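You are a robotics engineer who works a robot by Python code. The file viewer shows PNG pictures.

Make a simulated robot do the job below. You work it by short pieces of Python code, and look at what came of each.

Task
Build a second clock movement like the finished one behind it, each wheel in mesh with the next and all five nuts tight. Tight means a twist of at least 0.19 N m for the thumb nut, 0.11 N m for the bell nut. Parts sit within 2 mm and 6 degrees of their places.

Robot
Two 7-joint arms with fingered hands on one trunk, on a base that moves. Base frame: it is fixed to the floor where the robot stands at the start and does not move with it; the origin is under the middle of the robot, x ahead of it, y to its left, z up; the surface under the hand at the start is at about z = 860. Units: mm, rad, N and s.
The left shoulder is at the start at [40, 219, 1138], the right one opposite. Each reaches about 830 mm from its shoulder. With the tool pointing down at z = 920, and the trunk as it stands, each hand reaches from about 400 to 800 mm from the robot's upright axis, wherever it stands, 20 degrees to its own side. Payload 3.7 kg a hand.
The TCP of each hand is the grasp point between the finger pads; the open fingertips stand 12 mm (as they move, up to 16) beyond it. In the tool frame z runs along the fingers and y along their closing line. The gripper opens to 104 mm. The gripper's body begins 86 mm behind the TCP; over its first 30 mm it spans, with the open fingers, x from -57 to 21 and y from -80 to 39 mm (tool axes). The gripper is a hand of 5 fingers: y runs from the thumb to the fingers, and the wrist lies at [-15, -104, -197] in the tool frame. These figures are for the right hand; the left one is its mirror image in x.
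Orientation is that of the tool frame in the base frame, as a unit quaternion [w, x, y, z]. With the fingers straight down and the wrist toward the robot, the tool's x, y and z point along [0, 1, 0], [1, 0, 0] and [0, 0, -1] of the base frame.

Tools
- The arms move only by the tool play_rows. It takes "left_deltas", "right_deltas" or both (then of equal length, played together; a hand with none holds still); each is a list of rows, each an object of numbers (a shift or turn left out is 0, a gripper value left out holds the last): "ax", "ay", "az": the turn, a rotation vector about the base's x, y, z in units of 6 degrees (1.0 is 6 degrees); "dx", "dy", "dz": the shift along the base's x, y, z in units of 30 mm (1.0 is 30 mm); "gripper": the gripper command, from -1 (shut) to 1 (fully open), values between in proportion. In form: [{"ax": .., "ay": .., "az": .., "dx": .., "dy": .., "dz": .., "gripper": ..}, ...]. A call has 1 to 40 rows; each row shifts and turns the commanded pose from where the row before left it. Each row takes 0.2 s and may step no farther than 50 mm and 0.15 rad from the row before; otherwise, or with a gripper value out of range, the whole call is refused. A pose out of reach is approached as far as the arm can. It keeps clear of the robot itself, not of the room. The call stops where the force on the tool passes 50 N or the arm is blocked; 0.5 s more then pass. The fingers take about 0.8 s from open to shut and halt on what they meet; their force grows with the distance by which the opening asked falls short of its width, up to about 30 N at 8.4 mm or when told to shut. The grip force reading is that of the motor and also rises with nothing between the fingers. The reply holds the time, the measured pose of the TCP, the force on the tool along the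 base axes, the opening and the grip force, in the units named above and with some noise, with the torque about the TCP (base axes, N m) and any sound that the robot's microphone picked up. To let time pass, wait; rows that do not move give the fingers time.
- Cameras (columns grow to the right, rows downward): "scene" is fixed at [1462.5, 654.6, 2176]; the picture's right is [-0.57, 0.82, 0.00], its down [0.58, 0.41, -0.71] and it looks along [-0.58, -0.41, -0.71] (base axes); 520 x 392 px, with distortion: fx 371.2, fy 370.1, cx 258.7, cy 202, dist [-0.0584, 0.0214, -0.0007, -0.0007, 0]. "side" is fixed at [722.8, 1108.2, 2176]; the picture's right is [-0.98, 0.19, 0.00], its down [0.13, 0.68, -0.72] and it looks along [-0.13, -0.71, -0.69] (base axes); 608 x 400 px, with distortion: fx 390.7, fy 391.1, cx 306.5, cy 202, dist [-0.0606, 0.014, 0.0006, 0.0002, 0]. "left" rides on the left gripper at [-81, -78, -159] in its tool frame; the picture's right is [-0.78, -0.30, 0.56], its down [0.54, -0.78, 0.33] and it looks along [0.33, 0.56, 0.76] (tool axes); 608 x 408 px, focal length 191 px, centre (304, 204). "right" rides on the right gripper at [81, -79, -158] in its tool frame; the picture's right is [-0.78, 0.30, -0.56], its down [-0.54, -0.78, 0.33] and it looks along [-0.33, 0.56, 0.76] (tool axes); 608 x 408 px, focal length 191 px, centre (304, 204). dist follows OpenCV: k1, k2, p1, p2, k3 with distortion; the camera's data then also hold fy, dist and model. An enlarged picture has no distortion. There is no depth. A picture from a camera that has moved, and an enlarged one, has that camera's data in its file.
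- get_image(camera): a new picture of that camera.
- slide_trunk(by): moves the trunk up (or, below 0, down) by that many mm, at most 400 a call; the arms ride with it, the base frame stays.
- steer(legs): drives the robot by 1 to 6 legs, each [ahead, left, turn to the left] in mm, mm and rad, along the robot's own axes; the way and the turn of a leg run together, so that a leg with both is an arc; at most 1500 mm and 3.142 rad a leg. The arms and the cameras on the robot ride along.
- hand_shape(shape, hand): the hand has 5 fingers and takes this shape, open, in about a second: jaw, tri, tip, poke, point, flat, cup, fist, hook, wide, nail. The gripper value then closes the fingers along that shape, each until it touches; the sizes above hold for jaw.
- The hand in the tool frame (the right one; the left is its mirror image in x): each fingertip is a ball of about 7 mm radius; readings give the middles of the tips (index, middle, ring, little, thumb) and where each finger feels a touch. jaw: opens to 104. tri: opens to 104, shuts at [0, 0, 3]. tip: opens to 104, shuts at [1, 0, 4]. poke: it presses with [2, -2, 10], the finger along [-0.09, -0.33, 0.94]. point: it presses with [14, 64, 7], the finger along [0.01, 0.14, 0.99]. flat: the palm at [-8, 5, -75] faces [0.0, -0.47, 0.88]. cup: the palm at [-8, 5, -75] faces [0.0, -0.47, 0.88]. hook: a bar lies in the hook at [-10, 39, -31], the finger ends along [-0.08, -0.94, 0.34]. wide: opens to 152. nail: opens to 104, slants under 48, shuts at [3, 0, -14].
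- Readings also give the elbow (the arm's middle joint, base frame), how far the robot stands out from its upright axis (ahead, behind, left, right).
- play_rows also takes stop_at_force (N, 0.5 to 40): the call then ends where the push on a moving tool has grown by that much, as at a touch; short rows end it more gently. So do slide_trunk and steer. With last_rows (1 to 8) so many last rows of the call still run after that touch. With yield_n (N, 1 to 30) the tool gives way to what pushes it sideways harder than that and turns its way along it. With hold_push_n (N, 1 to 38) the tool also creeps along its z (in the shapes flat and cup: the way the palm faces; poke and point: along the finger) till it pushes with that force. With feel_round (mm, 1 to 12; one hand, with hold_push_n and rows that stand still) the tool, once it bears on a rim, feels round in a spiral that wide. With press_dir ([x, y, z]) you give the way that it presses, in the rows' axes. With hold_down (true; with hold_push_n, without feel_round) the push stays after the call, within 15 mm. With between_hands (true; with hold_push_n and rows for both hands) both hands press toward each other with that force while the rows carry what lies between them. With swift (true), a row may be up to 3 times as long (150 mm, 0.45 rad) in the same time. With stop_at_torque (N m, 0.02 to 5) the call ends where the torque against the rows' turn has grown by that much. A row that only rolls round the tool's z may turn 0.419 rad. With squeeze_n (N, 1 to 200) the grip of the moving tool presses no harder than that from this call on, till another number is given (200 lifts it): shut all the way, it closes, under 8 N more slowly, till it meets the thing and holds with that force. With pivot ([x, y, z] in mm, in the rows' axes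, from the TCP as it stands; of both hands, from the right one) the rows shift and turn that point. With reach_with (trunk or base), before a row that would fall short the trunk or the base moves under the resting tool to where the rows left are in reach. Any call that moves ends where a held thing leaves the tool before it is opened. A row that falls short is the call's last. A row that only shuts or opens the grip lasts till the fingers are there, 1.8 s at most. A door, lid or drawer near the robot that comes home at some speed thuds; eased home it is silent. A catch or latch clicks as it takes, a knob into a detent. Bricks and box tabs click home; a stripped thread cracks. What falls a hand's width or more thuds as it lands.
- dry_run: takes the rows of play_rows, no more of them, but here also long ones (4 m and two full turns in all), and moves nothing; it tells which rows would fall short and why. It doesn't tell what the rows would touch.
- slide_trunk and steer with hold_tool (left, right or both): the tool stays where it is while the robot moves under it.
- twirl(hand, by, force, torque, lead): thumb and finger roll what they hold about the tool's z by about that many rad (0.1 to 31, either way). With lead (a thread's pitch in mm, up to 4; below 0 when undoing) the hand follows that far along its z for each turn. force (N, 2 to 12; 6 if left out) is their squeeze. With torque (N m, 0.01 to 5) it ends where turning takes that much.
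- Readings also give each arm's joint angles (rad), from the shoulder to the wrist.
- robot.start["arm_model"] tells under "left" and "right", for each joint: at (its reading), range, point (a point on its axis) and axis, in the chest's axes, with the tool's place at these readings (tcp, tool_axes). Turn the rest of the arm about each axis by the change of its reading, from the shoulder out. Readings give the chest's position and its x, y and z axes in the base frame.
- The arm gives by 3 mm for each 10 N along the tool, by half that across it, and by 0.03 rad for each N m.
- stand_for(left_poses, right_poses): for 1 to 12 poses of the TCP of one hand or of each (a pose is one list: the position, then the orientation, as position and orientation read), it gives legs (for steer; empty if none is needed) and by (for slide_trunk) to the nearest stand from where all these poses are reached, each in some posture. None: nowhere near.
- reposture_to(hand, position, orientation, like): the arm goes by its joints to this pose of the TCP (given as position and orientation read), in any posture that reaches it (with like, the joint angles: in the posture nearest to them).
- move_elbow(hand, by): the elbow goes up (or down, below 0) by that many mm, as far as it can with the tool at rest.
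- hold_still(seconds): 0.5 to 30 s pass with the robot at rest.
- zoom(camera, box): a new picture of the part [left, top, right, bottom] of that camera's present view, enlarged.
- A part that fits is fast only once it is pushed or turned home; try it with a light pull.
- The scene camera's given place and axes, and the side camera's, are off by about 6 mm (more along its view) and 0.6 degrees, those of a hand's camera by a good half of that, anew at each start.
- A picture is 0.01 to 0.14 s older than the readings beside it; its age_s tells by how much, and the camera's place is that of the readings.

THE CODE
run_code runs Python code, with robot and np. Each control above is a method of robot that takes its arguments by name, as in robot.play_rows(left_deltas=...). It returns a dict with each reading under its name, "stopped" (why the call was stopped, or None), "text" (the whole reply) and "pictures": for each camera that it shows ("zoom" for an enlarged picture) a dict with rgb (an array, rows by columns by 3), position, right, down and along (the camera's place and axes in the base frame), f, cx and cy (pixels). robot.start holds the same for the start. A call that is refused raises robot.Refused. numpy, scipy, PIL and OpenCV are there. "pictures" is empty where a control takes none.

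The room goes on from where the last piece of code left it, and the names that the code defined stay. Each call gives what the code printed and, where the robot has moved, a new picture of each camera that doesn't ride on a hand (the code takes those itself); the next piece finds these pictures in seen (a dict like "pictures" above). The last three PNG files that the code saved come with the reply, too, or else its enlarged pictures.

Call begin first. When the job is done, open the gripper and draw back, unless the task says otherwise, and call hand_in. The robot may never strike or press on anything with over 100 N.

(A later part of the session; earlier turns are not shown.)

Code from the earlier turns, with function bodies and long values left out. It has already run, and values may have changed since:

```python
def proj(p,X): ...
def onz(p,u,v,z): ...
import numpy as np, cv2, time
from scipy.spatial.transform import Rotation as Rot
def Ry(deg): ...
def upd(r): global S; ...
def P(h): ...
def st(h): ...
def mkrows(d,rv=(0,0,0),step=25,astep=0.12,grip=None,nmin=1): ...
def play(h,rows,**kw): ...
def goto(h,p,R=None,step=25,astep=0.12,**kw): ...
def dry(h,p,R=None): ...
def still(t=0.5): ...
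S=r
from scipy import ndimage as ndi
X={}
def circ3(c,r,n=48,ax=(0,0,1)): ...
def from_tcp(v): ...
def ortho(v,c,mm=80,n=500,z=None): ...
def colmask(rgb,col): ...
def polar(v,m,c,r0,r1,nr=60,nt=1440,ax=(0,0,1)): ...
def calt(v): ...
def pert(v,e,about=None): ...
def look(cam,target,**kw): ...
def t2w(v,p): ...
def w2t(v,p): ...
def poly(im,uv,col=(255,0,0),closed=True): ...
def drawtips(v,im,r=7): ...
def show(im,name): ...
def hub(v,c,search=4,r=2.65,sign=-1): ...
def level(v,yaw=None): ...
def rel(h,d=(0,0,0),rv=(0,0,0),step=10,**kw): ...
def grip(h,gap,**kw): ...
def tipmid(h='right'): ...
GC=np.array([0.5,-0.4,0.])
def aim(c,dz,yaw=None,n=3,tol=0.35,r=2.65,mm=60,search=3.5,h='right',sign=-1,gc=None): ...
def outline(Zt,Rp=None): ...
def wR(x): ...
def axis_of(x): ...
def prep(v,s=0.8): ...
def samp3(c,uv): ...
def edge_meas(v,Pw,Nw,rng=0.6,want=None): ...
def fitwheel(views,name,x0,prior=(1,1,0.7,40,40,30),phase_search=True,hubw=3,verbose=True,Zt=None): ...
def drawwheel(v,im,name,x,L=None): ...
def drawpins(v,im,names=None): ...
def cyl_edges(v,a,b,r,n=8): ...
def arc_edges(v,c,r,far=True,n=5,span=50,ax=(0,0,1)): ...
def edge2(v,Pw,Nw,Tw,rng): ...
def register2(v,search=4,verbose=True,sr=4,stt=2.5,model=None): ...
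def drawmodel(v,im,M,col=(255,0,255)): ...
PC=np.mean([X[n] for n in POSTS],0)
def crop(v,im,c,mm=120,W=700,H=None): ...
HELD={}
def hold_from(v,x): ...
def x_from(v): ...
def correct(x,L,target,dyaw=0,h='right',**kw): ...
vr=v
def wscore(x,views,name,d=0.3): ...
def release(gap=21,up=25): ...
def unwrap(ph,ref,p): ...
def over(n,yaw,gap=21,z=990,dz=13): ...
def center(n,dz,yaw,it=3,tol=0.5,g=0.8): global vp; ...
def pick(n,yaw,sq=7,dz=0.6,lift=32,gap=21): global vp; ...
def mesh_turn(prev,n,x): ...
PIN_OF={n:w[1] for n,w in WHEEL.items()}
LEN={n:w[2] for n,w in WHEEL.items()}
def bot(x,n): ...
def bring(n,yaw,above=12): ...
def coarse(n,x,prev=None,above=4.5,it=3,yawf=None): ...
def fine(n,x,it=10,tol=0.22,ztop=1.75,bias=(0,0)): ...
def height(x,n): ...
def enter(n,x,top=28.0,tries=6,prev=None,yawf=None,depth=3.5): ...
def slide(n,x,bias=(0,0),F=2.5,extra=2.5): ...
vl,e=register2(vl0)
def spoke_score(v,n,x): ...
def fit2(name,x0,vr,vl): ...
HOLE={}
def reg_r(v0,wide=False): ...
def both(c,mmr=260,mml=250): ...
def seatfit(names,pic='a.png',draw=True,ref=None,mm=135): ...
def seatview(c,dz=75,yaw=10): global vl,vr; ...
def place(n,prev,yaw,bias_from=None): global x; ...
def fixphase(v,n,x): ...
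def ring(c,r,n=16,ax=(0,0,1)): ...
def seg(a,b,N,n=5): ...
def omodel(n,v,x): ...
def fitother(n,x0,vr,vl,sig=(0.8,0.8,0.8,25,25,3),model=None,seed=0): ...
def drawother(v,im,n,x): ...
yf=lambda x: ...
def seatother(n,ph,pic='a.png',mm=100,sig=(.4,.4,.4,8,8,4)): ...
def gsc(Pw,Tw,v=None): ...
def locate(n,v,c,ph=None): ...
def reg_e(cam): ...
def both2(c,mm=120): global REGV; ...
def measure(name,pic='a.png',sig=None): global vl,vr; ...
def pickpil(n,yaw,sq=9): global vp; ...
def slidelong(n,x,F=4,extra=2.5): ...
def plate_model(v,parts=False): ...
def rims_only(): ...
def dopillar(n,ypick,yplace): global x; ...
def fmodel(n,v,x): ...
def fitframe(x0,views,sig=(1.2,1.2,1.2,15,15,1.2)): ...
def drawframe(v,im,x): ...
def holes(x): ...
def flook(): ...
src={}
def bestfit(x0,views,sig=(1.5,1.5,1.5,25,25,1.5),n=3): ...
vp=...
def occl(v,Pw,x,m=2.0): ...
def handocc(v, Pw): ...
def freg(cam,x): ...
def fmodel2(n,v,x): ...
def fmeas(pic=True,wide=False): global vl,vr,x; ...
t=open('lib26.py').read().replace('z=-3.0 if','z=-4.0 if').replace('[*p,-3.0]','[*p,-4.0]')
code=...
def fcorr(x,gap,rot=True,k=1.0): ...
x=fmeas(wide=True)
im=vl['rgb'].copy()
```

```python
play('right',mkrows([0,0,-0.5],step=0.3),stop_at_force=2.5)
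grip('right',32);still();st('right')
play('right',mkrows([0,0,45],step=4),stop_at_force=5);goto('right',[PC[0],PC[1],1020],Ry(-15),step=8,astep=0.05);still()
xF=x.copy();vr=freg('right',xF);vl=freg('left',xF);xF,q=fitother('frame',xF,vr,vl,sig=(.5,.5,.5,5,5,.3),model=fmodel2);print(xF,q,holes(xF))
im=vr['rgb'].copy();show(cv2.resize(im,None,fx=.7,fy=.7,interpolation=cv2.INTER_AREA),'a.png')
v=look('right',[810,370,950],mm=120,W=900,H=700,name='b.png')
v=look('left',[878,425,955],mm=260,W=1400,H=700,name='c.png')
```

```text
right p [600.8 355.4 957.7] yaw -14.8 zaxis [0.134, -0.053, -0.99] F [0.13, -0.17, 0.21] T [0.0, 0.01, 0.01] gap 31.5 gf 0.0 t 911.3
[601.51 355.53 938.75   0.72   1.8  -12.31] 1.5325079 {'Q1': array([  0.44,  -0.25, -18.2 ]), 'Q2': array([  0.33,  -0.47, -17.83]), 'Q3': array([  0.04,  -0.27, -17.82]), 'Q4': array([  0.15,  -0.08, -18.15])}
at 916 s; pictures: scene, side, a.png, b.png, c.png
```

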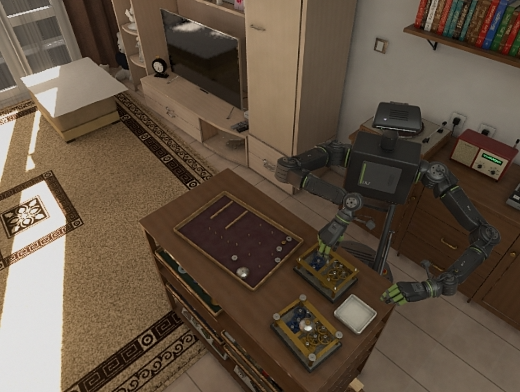

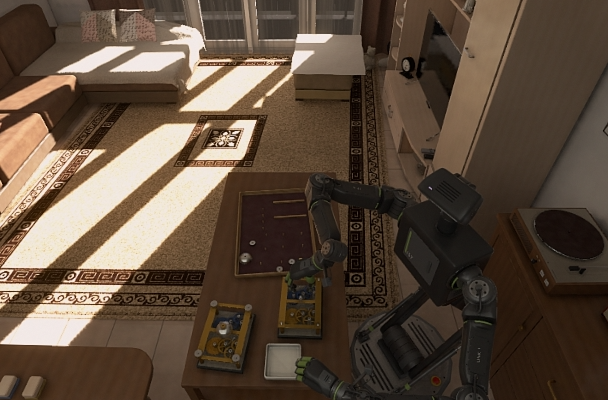

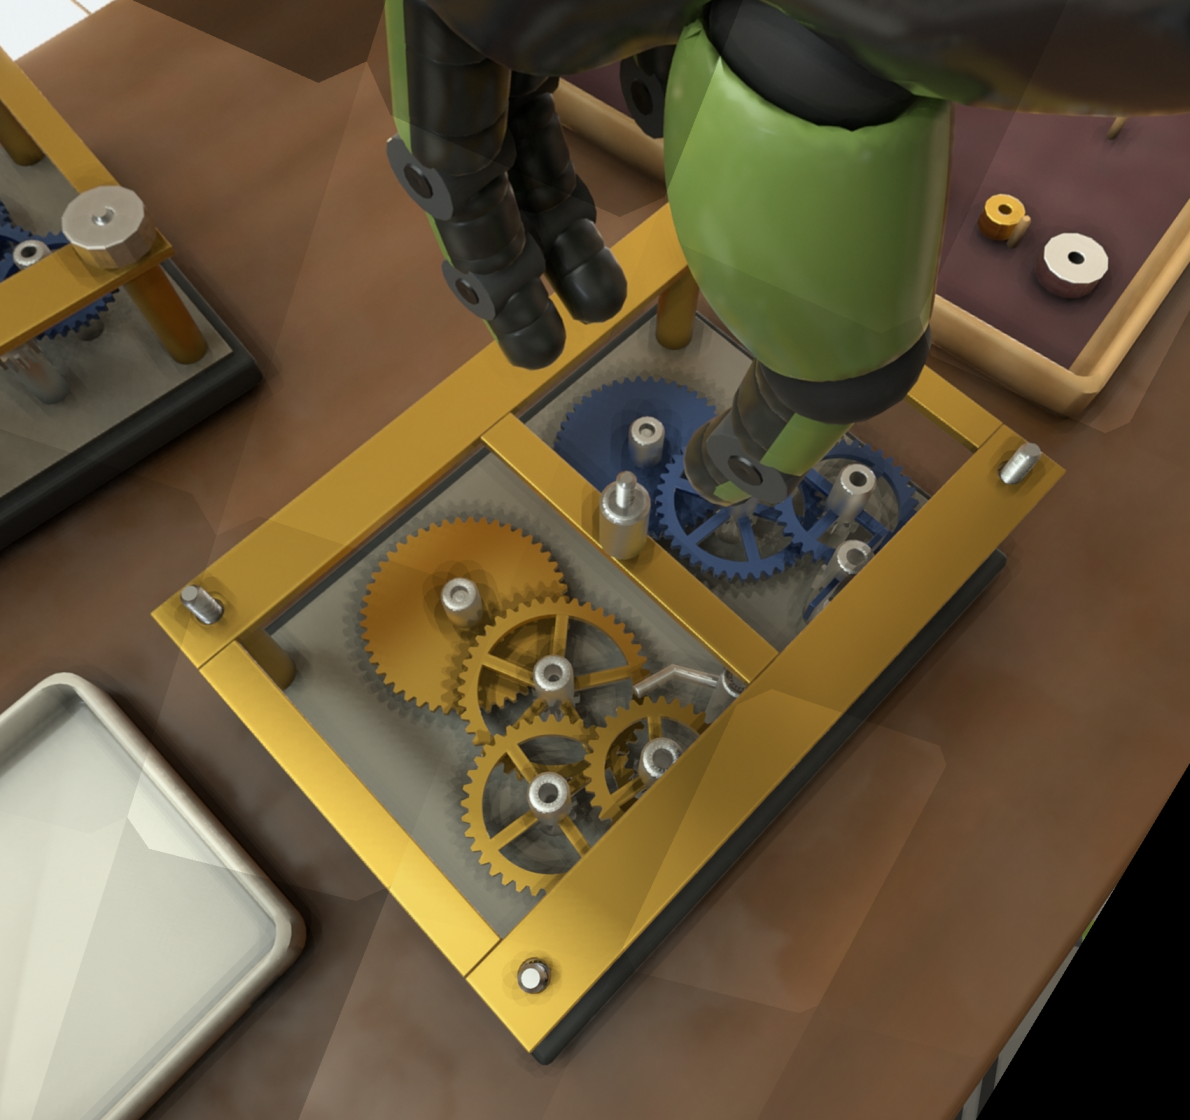

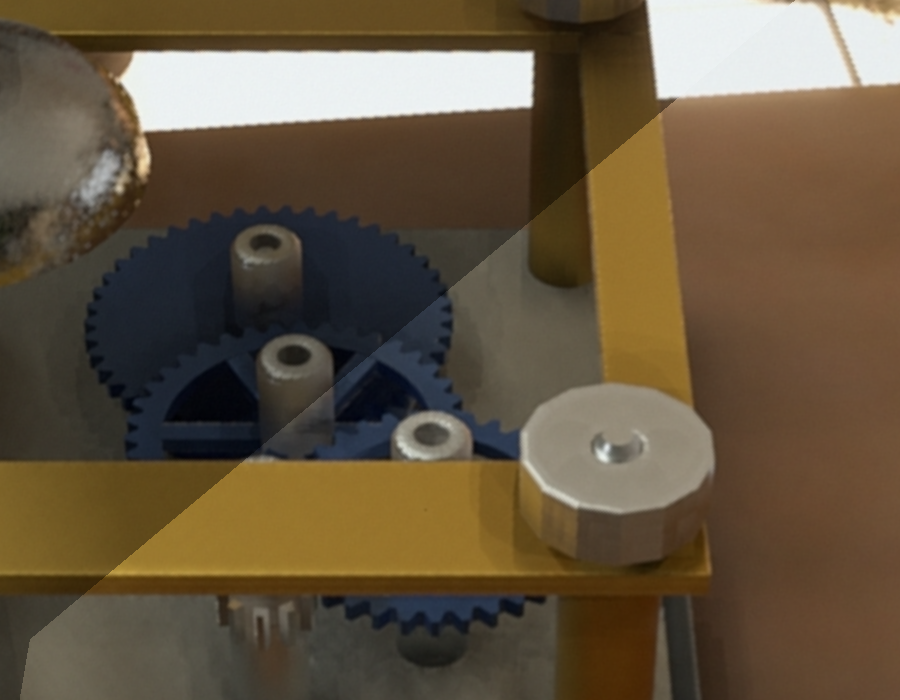

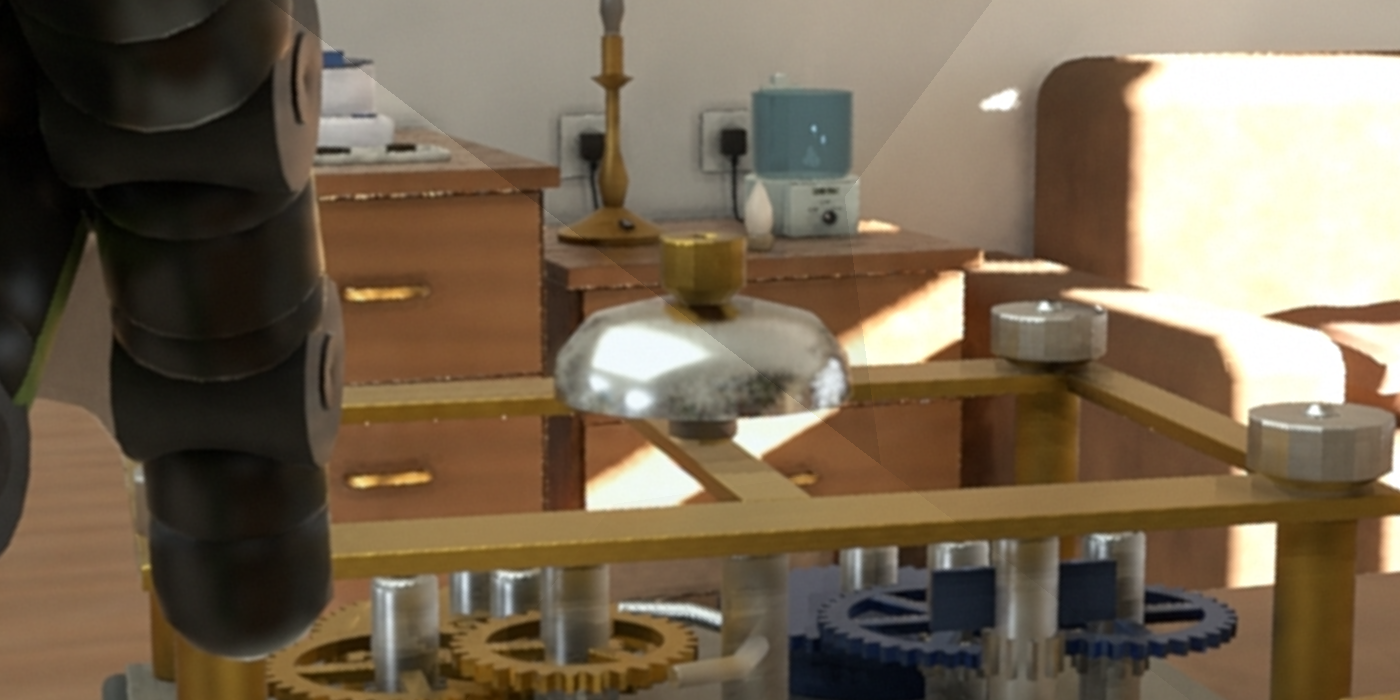

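```python
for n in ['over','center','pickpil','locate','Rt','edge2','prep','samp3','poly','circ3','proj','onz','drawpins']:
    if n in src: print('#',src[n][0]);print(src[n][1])
FRAMEON=True
goto('right',[590,125,990],Ry(-15),step=20,astep=0.06)
upd(robot.hand_shape(shape='tip',hand='right'));grip('right',38);still();st('right');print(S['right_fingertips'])
v=look('right',[590,130,875],mm=200,W=1500,H=1100,up=(1,0,0),name='a.png')
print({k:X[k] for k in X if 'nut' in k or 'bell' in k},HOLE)
```

```text
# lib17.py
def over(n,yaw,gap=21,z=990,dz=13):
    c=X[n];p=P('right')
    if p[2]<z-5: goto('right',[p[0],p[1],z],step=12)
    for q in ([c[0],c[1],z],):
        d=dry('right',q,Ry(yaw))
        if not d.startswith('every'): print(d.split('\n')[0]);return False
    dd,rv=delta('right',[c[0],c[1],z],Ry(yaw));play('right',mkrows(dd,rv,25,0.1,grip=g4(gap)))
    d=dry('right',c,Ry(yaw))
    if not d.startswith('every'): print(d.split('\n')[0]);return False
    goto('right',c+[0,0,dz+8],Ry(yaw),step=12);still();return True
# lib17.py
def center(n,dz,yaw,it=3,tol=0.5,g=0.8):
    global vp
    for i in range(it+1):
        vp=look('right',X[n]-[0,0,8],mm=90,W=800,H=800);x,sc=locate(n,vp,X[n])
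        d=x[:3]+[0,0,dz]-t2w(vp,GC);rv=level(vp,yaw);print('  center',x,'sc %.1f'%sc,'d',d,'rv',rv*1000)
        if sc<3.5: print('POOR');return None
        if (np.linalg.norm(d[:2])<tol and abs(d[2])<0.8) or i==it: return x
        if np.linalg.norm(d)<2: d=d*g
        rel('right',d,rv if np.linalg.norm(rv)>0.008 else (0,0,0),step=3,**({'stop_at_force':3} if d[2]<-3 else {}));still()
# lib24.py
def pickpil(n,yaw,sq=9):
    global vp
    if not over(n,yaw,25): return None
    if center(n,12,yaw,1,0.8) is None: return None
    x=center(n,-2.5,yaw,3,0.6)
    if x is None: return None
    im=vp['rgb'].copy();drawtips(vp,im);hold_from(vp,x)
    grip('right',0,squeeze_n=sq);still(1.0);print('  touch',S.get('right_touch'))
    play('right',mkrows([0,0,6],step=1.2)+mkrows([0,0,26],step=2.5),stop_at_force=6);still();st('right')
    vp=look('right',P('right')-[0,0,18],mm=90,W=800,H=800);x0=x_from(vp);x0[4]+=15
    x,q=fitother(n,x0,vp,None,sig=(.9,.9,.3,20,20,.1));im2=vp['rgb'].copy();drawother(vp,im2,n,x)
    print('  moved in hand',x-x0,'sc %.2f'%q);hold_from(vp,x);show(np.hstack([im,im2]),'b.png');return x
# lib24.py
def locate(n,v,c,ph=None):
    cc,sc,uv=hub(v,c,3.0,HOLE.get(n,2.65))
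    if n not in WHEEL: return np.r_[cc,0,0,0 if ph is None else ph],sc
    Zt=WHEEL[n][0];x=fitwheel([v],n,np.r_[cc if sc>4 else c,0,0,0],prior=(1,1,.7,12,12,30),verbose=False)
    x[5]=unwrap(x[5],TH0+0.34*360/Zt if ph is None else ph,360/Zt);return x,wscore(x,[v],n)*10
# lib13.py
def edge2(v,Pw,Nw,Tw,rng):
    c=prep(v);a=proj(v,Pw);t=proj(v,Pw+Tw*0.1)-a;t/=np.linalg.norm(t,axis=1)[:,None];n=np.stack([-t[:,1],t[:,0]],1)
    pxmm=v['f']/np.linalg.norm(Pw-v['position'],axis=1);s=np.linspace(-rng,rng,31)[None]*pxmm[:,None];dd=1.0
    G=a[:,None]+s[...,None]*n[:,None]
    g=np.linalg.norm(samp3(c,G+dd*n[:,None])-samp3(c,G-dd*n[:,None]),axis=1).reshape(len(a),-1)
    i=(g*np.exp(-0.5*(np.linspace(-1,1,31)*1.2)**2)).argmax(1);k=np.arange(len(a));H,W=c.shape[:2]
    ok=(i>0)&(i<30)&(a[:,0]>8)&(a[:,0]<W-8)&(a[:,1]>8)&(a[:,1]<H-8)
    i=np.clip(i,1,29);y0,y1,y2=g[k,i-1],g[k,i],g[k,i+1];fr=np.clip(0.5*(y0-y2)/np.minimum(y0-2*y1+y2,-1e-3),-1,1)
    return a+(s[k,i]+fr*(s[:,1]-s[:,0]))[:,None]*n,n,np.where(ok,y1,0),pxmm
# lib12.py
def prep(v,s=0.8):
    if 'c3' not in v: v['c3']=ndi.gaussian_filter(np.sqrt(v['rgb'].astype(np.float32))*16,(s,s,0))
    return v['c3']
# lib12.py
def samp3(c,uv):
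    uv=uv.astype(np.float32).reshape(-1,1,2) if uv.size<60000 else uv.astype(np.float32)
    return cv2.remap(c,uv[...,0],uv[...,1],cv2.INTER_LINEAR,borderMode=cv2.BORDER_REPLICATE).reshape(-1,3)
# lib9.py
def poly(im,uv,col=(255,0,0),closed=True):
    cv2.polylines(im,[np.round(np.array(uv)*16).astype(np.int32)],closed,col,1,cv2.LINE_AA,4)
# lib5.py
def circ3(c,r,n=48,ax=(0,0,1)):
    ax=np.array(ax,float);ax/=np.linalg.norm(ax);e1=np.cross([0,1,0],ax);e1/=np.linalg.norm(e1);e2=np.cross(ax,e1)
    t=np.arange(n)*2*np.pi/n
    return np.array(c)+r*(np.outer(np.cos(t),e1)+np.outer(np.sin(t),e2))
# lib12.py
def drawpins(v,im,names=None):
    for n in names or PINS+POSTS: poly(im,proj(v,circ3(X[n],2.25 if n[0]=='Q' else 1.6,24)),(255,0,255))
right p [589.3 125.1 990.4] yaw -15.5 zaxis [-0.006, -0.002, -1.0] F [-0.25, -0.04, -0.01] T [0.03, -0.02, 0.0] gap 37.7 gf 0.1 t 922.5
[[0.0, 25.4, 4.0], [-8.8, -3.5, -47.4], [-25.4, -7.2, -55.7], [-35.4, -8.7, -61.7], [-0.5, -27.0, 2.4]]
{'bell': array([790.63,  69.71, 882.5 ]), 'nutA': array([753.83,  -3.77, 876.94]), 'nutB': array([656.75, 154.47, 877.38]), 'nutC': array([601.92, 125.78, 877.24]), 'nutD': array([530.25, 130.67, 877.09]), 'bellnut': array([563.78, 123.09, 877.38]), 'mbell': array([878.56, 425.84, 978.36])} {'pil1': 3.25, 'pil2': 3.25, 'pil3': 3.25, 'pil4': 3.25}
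at 922 s; pictures: scene, side, a.png
```

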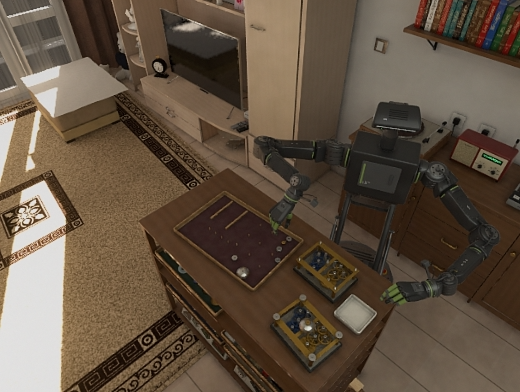

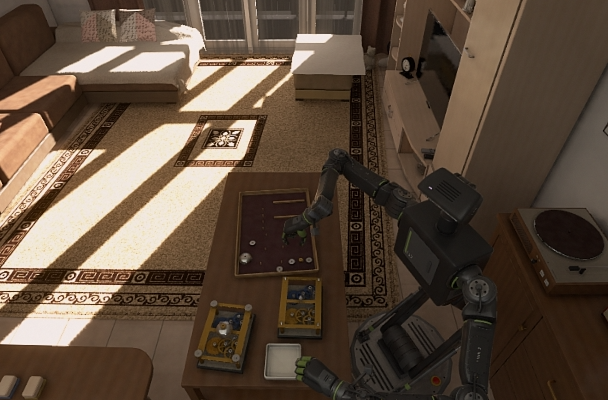

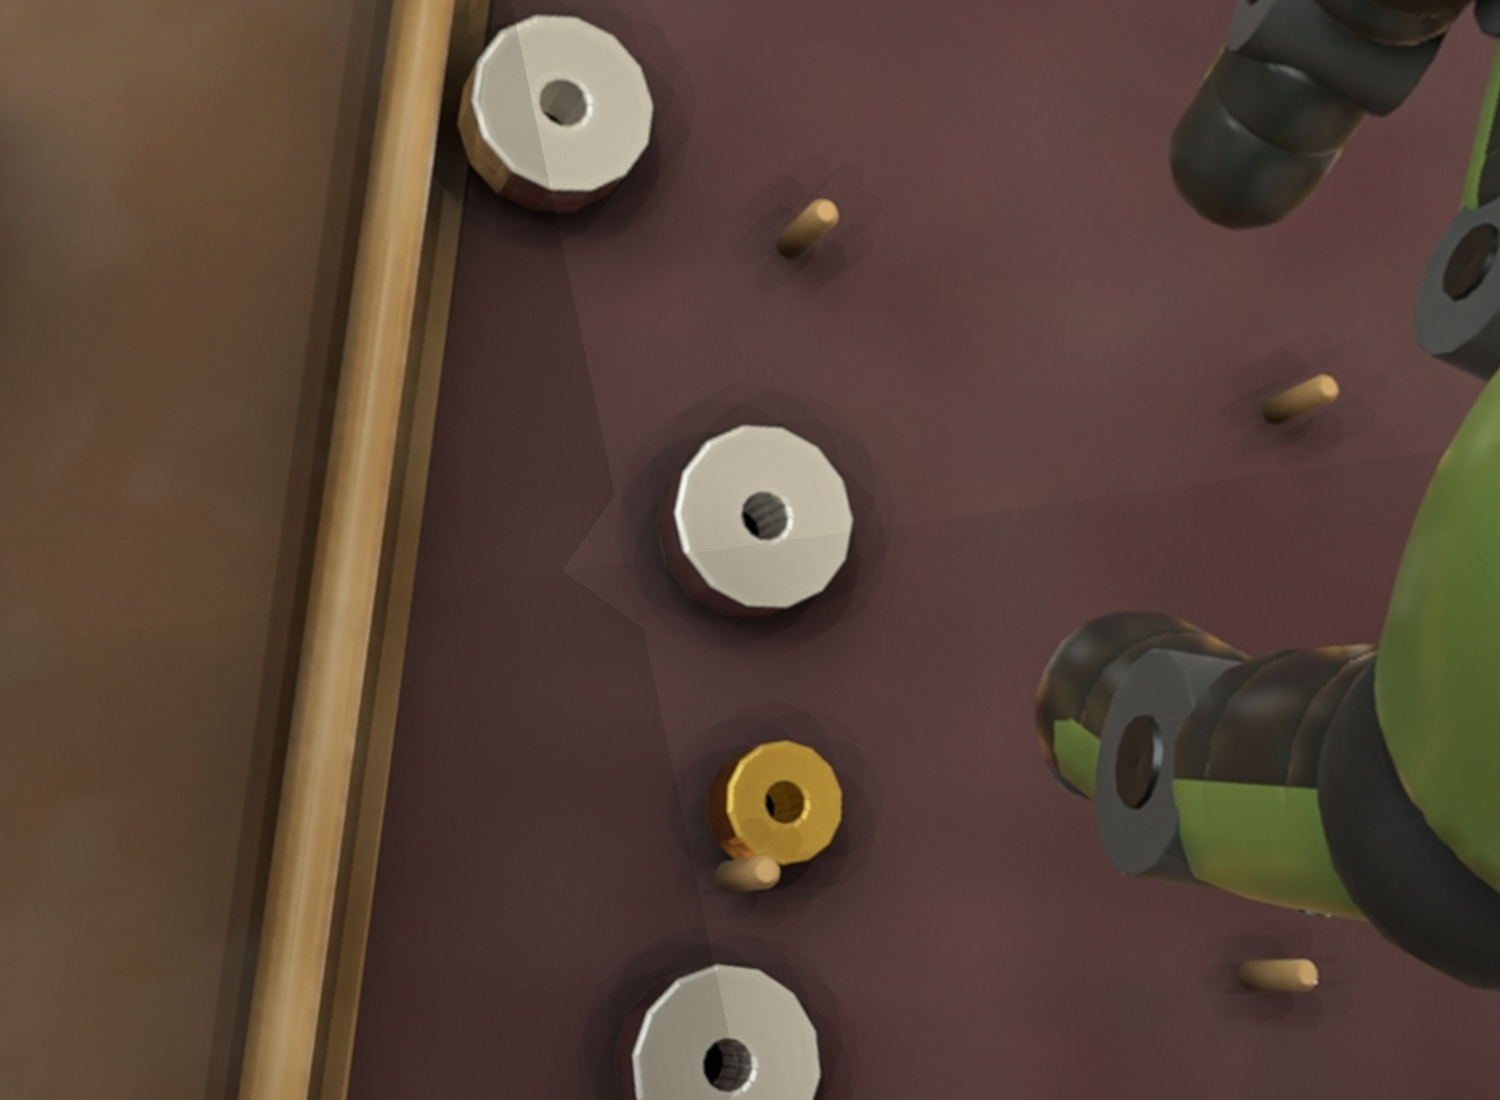

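```python
code='''
NA={'nut':12.1,'bel':7.75};NB={'nut':9.0,'bel':10.0};NH={'nut':3.05,'bel':2.55};NC={'nut':8.0,'bel':5.5}
for n in('nutA','nutB','nutC','nutD','bellnut'): LEN[n]=12.0
def nmodel(n,v,x):
    k=n[:3];a=NA[k];R=wR(x);ax=R[:,2];W=lambda p:x[:3]+R@np.array(p,float);E=[];c=(v['position']-x[:3])@R;hw=a*np.tan(np.pi/12)*0.6
    side=abs(c[2])/np.linalg.norm(c)<0.5
    for i in range(12):
        t=i*np.pi/6;N=np.array([np.cos(t),np.sin(t),0]);T=np.array([-N[1],N[0],0]);face=(c-a*N)@N>0
        if not(side and face) or c[2]>0: E.append(seg(W(a*N-hw*T),W(a*N+hw*T),R@N,2 if side else 3))
        if face: E.append(seg(W(a*N-hw*T-[0,0,NB[k]]),W(a*N+hw*T-[0,0,NB[k]]),R@N,3))
    if side: E.append(cyl_edges(v,W([0,0,-1]),W([0,0,-NB[k]+1]),a*1.02,5))
    E.append(ring(x[:3],NH[k],10 if side else 24,ax))
    M=[np.vstack(z) for z in zip(*E)]
    if 'tipsW' in v:
        d=M[0]-v['position'];L=np.linalg.norm(d,axis=1);d=d/L[:,None];o=np.zeros(len(d),bool)
        for cc,r in v['tipsW']:
            cc=cc-v['position'];s=d@cc;o|=(s<L+2)&(np.linalg.norm(cc-s[:,None]*d,axis=1)<r)
        M=[m[~o] for m in M]
    return M
def settips(v,vr):
    T=np.array(S['right_fingertips']);v['tipsW']=[(t2w(vr,T[0]),8.0),(t2w(vr,T[4]),8.5),(t2w(vr,T[0]+[0,5,-10]),9),(t2w(vr,T[4]+[0,-6,-10]),10),(t2w(vr,T[0]+[0,9,-22]),11),(t2w(vr,T[4]+[0,-12,-22]),12)]
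def fitnut(n,x0,v1,v2=None,sig=(1.2,1.2,.3,8,8,10)): return fitother(n,x0,v1,v2,sig=sig,model=nmodel)
'''
open('lib28.py','w').write(code);exec(code)
im=v['rgb'].copy();NUT={}
for n in('nutB','nutC','nutD','bellnut'):
    x1,q=fitnut(n,np.r_[X[n],0,0,0],v);NUT[n]=x1;print(n,x1,q);drawmodel(v,im,nmodel(n,v,x1),(255,0,0))
print('wall foot',onz(v,405,640,865),onz(v,360,1050,865),onz(v,450,260,865),'wall top inner',onz(v,372,640,885),onz(v,325,1050,885),onz(v,432,150,885))
print('pegs',onz(v,790,245,865),onz(v,730,875,865),onz(v,765,873,880))
show(np.hstack([crop(v,im,NUT[n][:3],mm=40,W=380) for n in NUT]),'a.png')
for yw in(45,30,-45): print(yw,dry('right',X['nutC']+[0,0,3],Ry(yw)).split('\n')[0])
```

```text
nutB [652.37 155.32 881.19   1.82 -18.14   2.61] 0.98288816
nutC [598.49 127.11 881.54  -8.07  -4.35   0.37] 0.8869554
nutD [528.19 131.38 879.84 -41.87  -0.52   7.23] 0.70273495
bellnut [561.35 123.42 878.89 -69.43   0.01  -3.7 ] 0.9037413
wall foot [582.03 171.05 865.  ] [529.85 175.   865.  ] [634.43 166.63 865.  ] wall top inner [578.7  178.59 885.  ] [530.43 182.32 885.  ] [641.94 173.22 885.  ]
pegs [642.21 117.49 865.  ] [552.47 126.18 865.  ] [552.03 126.48 880.  ]
45 right hand would fall short: row 8 (row 8: joint 7 at its end (1 is at the shoulder); short by 6.0 mm and 0.052 rad; another posture of the arm reaches the last pose; with reach_with the robot looks for a place from which the rows are in reach)
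30 every row is in reach
-45 every row is in reach
at 922 s; pictures: scene, side, a.png
```

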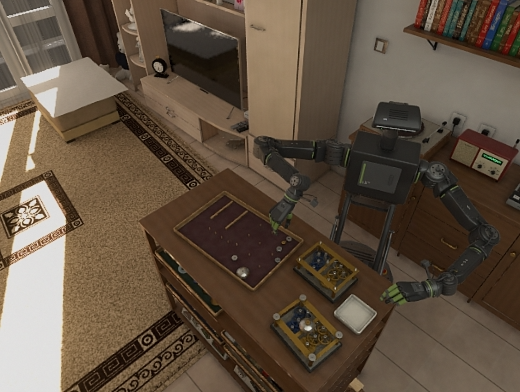

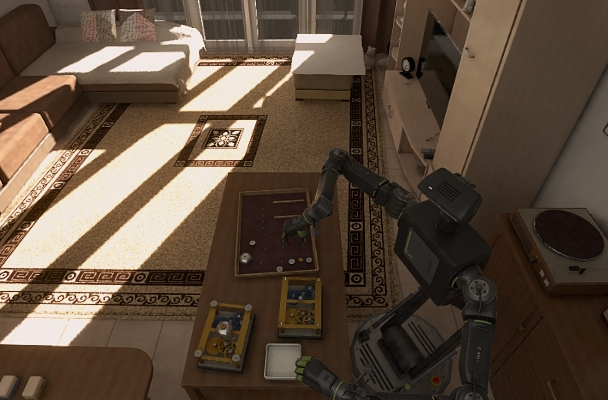

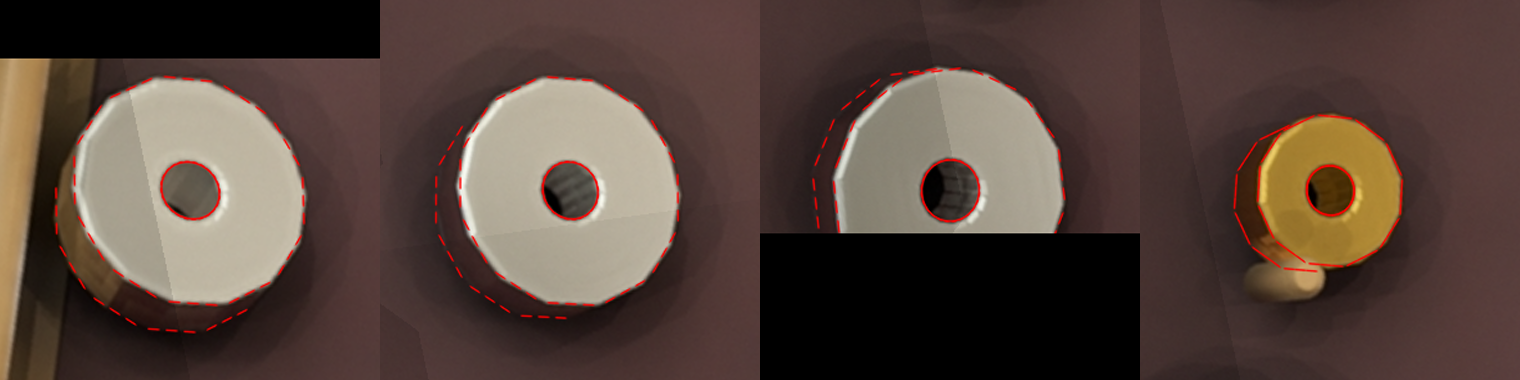

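```python
def profile(v,c,r0,r1):
    g=prep(v);t=np.radians(np.arange(360));rr=np.arange(r0,r1,0.03)
    Pw=c+np.stack([np.cos(t)[:,None]*rr,np.sin(t)[:,None]*rr,0*t[:,None]*rr],-1)
    uv=proj(v,Pw.reshape(-1,3)).reshape(360,len(rr),2);I=samp3(g,uv).reshape(360,len(rr),3).mean(2)
    d=-ndi.gaussian_filter1d(I,3,axis=1,order=1);return t,rr[d.argmax(1)]
for n,r0,r1 in(('nutC',10.5,14.5),('nutB',10.5,14.5),('bellnut',6.5,9.5)):
    c,sc,uv=hub(v,X[n],4,NH[n[:3]]);t,r=profile(v,c,r0,r1);F=np.fft.rfft(r-r.mean())/180;k=np.argsort(-np.abs(F[6:30]))[:3]+6
    print(n,c,'mean r %.2f'%r.mean(),'off',F[1].real.round(2),(-F[1].imag).round(2),[(int(i),round(abs(F[i]),3),round(-np.degrees(np.angle(F[i]))/i,1)) for i in k])
```

```text
nutC [599.44 125.67 877.24] mean r 12.46 off -0.01 -0.02 [(14, np.float64(0.124), np.float64(-11.3)), (28, np.float64(0.028), np.float64(1.8)), (7, np.float64(0.014), np.float64(-1.5))]
nutB [653.94 154.42 877.38] mean r 12.45 off 0.04 -0.02 [(14, np.float64(0.153), np.float64(-6.7)), (6, np.float64(0.039), np.float64(-18.7)), (28, np.float64(0.038), np.float64(5.6))]
bellnut [561.41 122.88 877.38] mean r 8.05 off -0.1 0.04 [(6, np.float64(0.117), np.float64(-18.0)), (7, np.float64(0.11), np.float64(7.6)), (8, np.float64(0.102), np.float64(-18.7))]
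at 922 s; pictures: none, as the robot has not moved
```

```python
t=open('lib28.py').read().replace("NA={'nut':12.1,'bel':7.75}","NA={'nut':12.33,'bel':7.85}").replace('np.tan(np.pi/12)','np.tan(np.pi/14)').replace('for i in range(12):','for i in range(14):').replace('t=i*np.pi/6;','t=i*np.pi/7;')
t+='''
def nutcenter(n,dz,yaw,it=2,tol=0.5,g=0.8):
    global vp
    for i in range(it+1):
        vp=look('right',X[n]-[0,0,4],mm=90,W=800,H=800);c,sc,uv=hub(vp,X[n],4.0,NH[n[:3]])
        d=c+[0,0,dz]-t2w(vp,GC);rv=level(vp,yaw);print('  center',c,'sc %.1f'%sc,'d',d,'rv',rv*1000)
        if sc<3.5: print('POOR');return None
        if (np.linalg.norm(d[:2])<tol and abs(d[2])<0.8) or i==it: return c
        if np.linalg.norm(d)<2: d=d*g
        rel('right',d,rv if np.linalg.norm(rv)>0.008 else (0,0,0),step=2,**({'stop_at_force':2} if d[2]<-3 else {}));still()
'''
open('lib28.py','w').write(t);exec(t)
n='nutC';X[n][:2]=[600.5,125.7]
if over(n,-49.9,37,z=960,dz=12):
    c=nutcenter(n,16,-49.9,1,0.8);c=nutcenter(n,4.5,-49.9,2,0.6);st('right')
    im=vp['rgb'].copy();drawtips(vp,im)
    play('right',mkrows([0,0,-7],step=0.45),stop_at_force=1.5);still();st('right')
    vp=look('right',X[n]-[0,0,4],mm=90,W=800,H=800);c,sc,uv=hub(vp,X[n],4.0,3.05);print(c,w2t(vp,c),vp['pt'],S['right_fingertips'],S.get('right_touch'))
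    im2=vp['rgb'].copy();drawtips(vp,im2);show(np.hstack([im,im2]),'a.png')
```

```text
center [602.31 125.3  877.24] sc 5.0 d [-0.49 -2.7  -4.07] rv [-1.84 -2.44 -0.28]
  center [600.13 124.83 877.24] sc 3.7 d [-0.43  0.11 -0.96] rv [-1.86 -1.97  0.73]
  center [600.16 124.79 877.24] sc 3.6 d [ -0.41   0.08 -12.46] rv [-1.86 -1.97  0.73]
  center [600.15 124.61 877.24] sc 2.8 d [1.45 0.98 1.68] rv [ 1.25 -2.31  1.67]
POOR
right p [599.5 125.1 880.2] yaw -50.0 zaxis [-0.003, 0.001, -1.0] F [0.05, 0.14, -0.3] T [-0.01, 0.02, 0.01] gap 37.7 gf 0.0 t 929.9
STOPPED: stopped in row 11 (right hand): the force on the tool changed by as much as was asked; the commanded pose now lies on the row's line, as far along as the tool got
  >> stopped in row 11 (right hand): the force on the tool changed by as much as was asked; the commanded pose now lies on the row's line, as far along as the tool got
right p [600.1 123.6 877.3] yaw -50.0 zaxis [-0.001, 0.004, -1.0] F [0.33, 0.25, 0.61] T [0.0, -0.02, -0.01] gap 37.2 gf 0.2 t 933.2
[599.67 125.94 877.24] [ 3.09 -2.8   0.34] [599.11 121.81 877.58] [[-0.2, 24.6, 3.9], [-8.8, -3.5, -47.4], [-25.4, -7.2, -55.7], [-35.4, -8.7, -61.7], [-0.5, -27.0, 2.4]] [[2.0, 28.3, 12.1], None, None, None, None]
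at 933 s; pictures: scene, side, a.png
```

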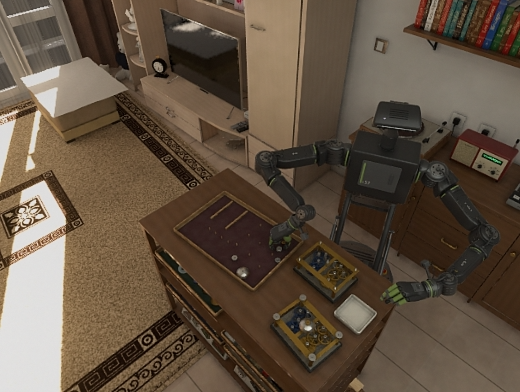

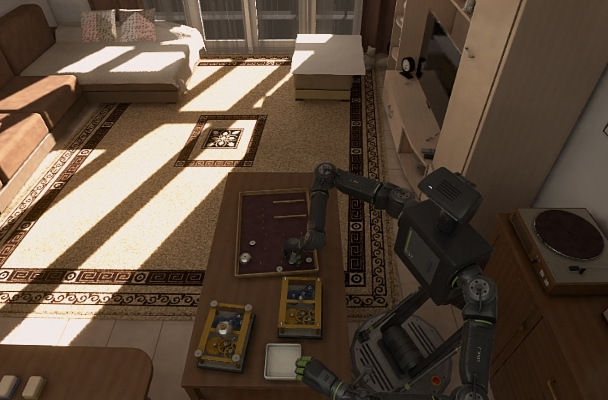

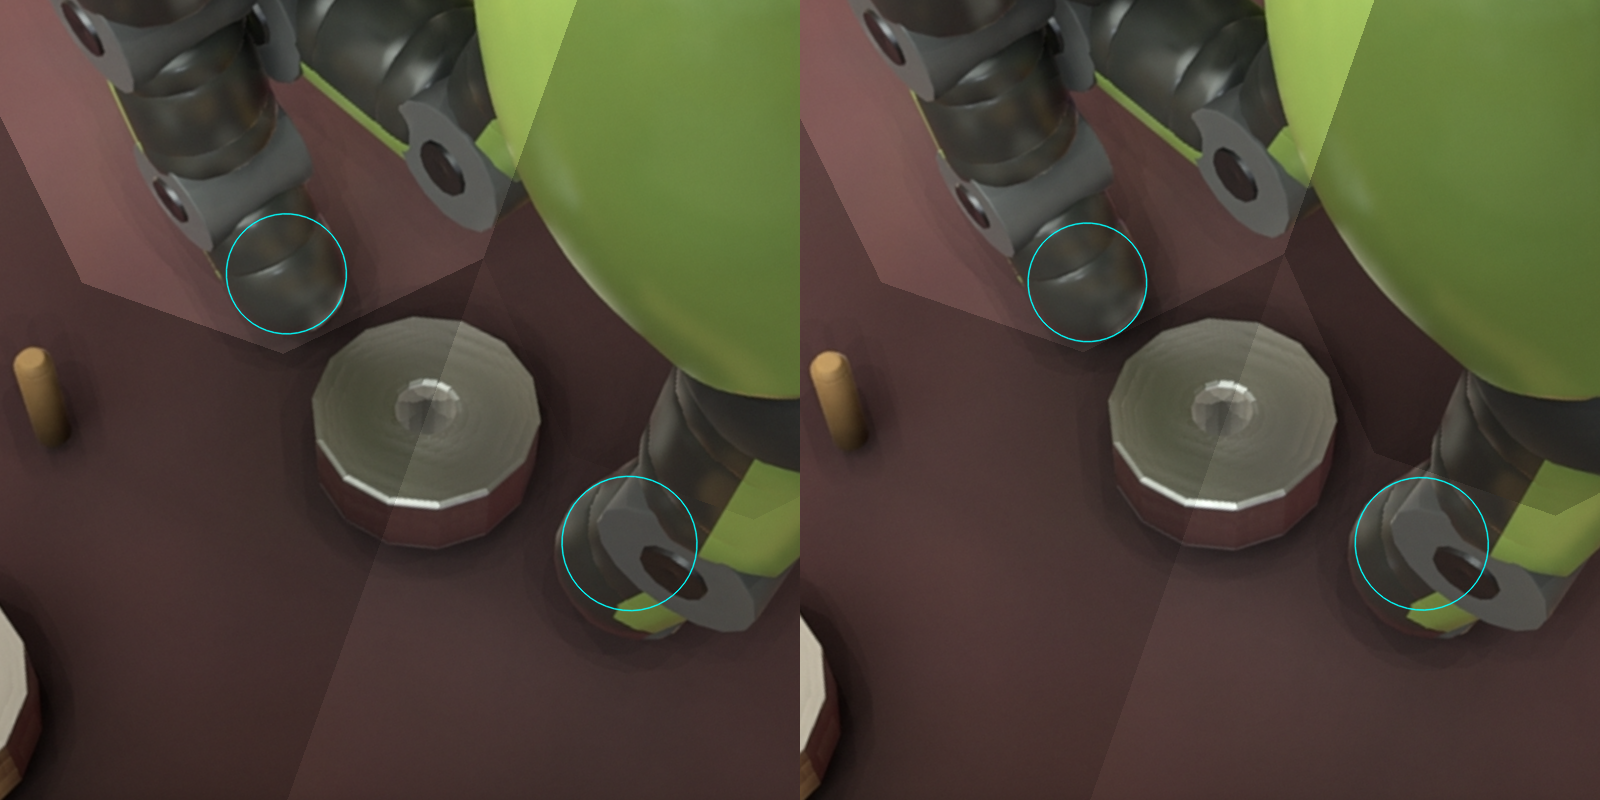

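```python
code='''
def nutloc(n,v,x0):
    settips(v,v);x1,q=fitnut(n,x0,v,sig=(1.5,1.5,.05,2,2,6))
    c=onz(v,*proj(v,x1[:3]),x0[2]);x1[:3]=c;return x1,q
def nutcenter(n,dz,yaw,it=2,tol=0.5,g=0.8):
    global vp
    for i in range(it+1):
        vp=look('right',X[n]-[0,0,4],mm=90,W=800,H=800);x1,q=nutloc(n,vp,np.r_[X[n],0,0,NPH.get(n,0)]);c=x1[:3];NPH[n]=x1[5]
        d=c+[0,0,dz]-t2w(vp,GCN);rv=level(vp,yaw);print('  center',x1,'sc %.2f'%q,'d',d,'rv',rv*1000)
        if q<0.5: print('POOR');return None
        if (np.linalg.norm(d[:2])<tol and abs(d[2])<0.6) or i==it: return x1
        if np.linalg.norm(d)<2: d=d*g
        rel('right',d,rv if np.linalg.norm(rv)>0.008 else (0,0,0),step=2,**({'stop_at_force':2} if d[2]<-3 else {}));still()
NPH={'nutC':1.56,'nutB':6.1};GCN=np.array([0.0,-0.6,0])
'''
open('lib28.py','a').write(code);exec(code)
rel('right',[0,0,1.5],step=1);still()
x=nutcenter(n,1.3,-49.9,3,0.5);im=vp['rgb'].copy();drawtips(vp,im);drawmodel(vp,im,nmodel(n,vp,x),(255,0,0));show(im,'a.png');st('right');print(w2t(vp,x[:3]))
```

```text
center [601.24 125.43 877.24 -15.57  -0.13   1.63] sc 0.79 d [ 1.85  1.89 -0.41] rv [-0.58 -1.66  0.78]
  center [601.6  125.46 877.24 -13.13   0.23   1.38] sc 0.82 d [-0.4   0.45  0.08] rv [-1.63 -4.22  0.7 ]
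  center [601.6  125.43 877.24 -13.13   0.08   1.48] sc 0.83 d [0.09 0.03 0.18] rv [-1.61 -4.2   0.61]
right p [602.6 126.7 878.3] yaw -50.0 zaxis [-0.003, 0.001, -1.0] F [-0.03, -0.16, 0.19] T [0.01, 0.0, 0.02] gap 37.8 gf 0.1 t 936.4
[ 0.09 -0.56  1.12]
at 936 s; pictures: scene, side, a.png
```

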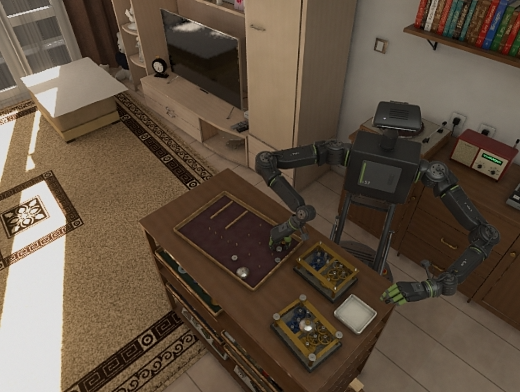

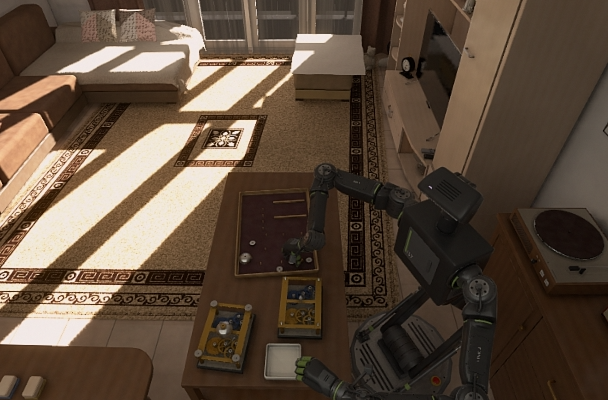

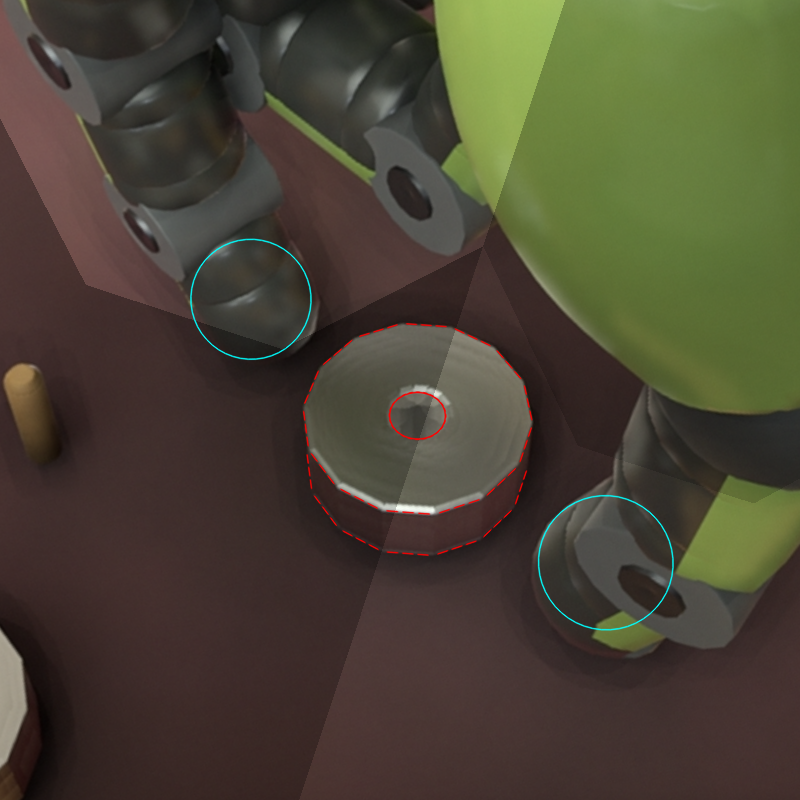

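```python
code='''
def nutheld(n,sig=(1,1,.8,30,30,5),pic='a.png'):
    global vp,x
    vp=look('right',P('right')-[0,0,5],mm=80,W=800,H=800);settips(vp,vp);x0=x_from(vp)
    x,q=fitnut(n,x0,vp,sig=sig);hold_from(vp,x);print('  held',x,'sc %.2f'%q,'in tool',HELD['c'],'gap',S['right_finger_gap'],'gf',S['right_finger_force'],S.get('right_touch'))
    im=vp['rgb'].copy();drawtips(vp,im);drawmodel(vp,im,nmodel(n,vp,x),(255,0,0));show(im,pic);return x
'''
open('lib28.py','a').write(code);exec(code)
x[3:5]=0;hold_from(vp,x)
rel('right',[0,0,-0.5],step=.3)
grip('right',0,squeeze_n=7);still(0.8);st('right');print(S['right_fingertips'],S.get('right_touch'))
play('right',mkrows([0,0,5],step=1.0),stop_at_force=5);still();x=nutheld(n)
```

```text
right p [601.4 125.9 877.9] yaw -50.0 zaxis [-0.003, 0.001, -1.0] F [-0.21, -0.04, 0.07] T [-0.04, -0.01, 0.03] gap 20.7 gf 6.8 t 939.4
[[0.5, 16.4, 3.6], [-7.8, -2.9, -57.3], [-24.1, -5.7, -63.7], [-35.6, -6.9, -70.0], [-0.1, -18.9, 3.6]] [[-0.4, 12.3, 4.6], None, None, None, [0.2, -13.4, 2.9]]
  held [601.39 125.82 882.96 -14.5   -0.86   1.6 ] sc 0.79 in tool [ 0.52 -1.66  0.07] gap 20.6 gf 7.0 [[0.1, 11.2, 4.0], None, None, None, [0.1, -12.4, 2.9]]
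at 941 s; pictures: scene, side, a.png
```

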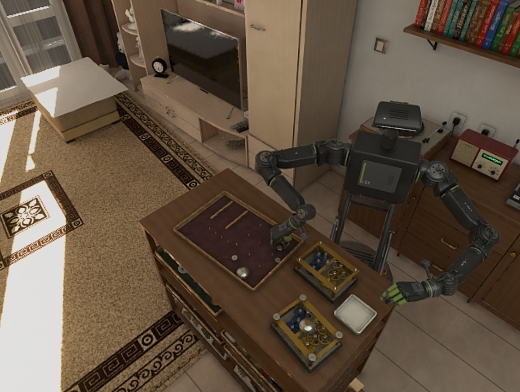

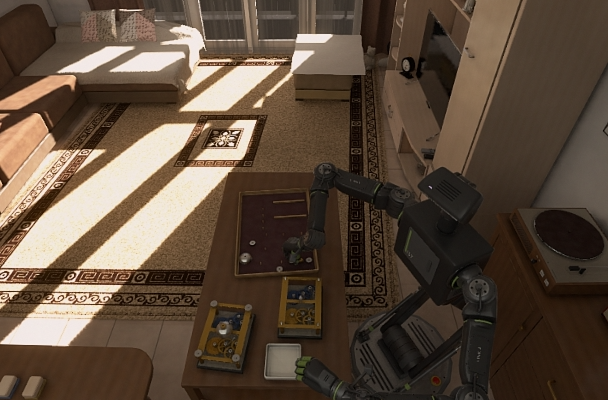

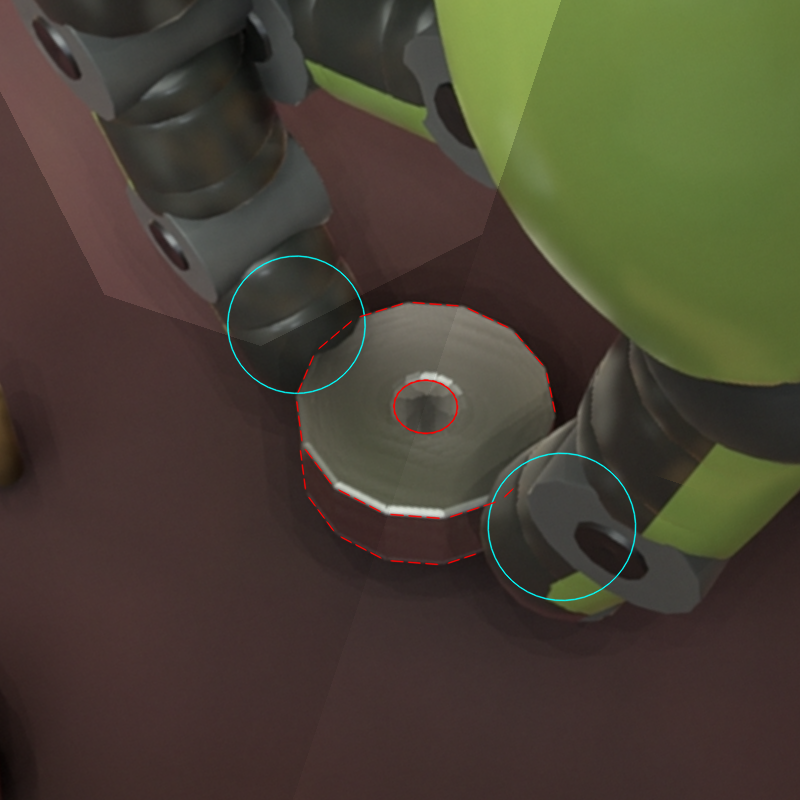

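```python
code='''
def nmeas(n,pic='a.png',sig=(1,1,.8,25,25,5),x0=None,held=True):
    global vr,vl,x
    pin=X[PIN_OF[n]];c=P('right')-[0,0,8] if held else pin
    o=[]
    for cam in('right','left'):
        v=freg(cam,xF);w=look(cam,c,mm=75,W=750,H=750);o.append(pert(w,v['e'],w['tcp']))
    vr,vl=o;settips(vr,vr);settips(vl,vr)
    if x0 is None: x0=x_from(vr)
    x,q=fitnut(n,x0,vr,vl,sig=sig)
    if held: hold_from(vr,x)
    b=x[:3]-axis_of(x)*LEN[n]-pin
    print('  bottom-pin',b,'tilt',x[3:5],'yaw %.1f'%x[5],'top z %.2f'%x[2],'sc %.2f'%q,'in tool',w2t(vr,x[:3]),'F',S.get('right_mean force'),'gap',S['right_finger_gap'])
    ims=[]
    for w in(vr,vl):
        im=w['rgb'].copy();drawmodel(w,im,nmodel(n,w,x),(255,0,0));poly(im,proj(w,circ3(pin,2.2,24)),(255,0,255));ims.append(im)
    show(np.hstack(ims),pic);return x
'''
open('lib28.py','a').write(code);exec(code)
PIN_OF['nutC']='Q3';pin=X['Q3']
play('right',mkrows([0,0,25],step=3),stop_at_force=5);goto('right',[601,126,1005],step=15)
print(dry('right',[pin[0],pin[1],1005],Ry(35)).split('\n')[0])
goto('right',[pin[0],pin[1],1005],Ry(35),step=20,astep=0.08);goto('right',[pin[0],pin[1],975],Ry(35),step=6,stop_at_force=3);still()
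for yw in(60,50,-60,-100,-130): print(yw,dry('right',[pin[0],pin[1],962],Ry(yw)).split('\n')[0][:150])
x=nmeas(n,sig=(1.5,1.5,1,40,40,6));st('right')
```

```text
every row is in reach
60 every row is in reach
50 every row is in reach
-60 every row is in reach
-100 every row is in reach
-130 every row is in reach
  bottom-pin [-0.83  0.67  9.67] tilt [-5.36 -3.05] yaw 85.5 top z 974.39 sc 1.55 in tool [ 0.32 -1.43  0.43] F [-0.16, 0.2, -0.58] gap 19.7
right p [561.1 461.  974.1] yaw 35.1 zaxis [0.001, -0.003, -1.0] F [-0.16, 0.2, -0.58] T [0.03, 0.01, 0.02] gap 19.7 gf 7.1 t 952.4
at 952 s; pictures: scene, side, a.png
```

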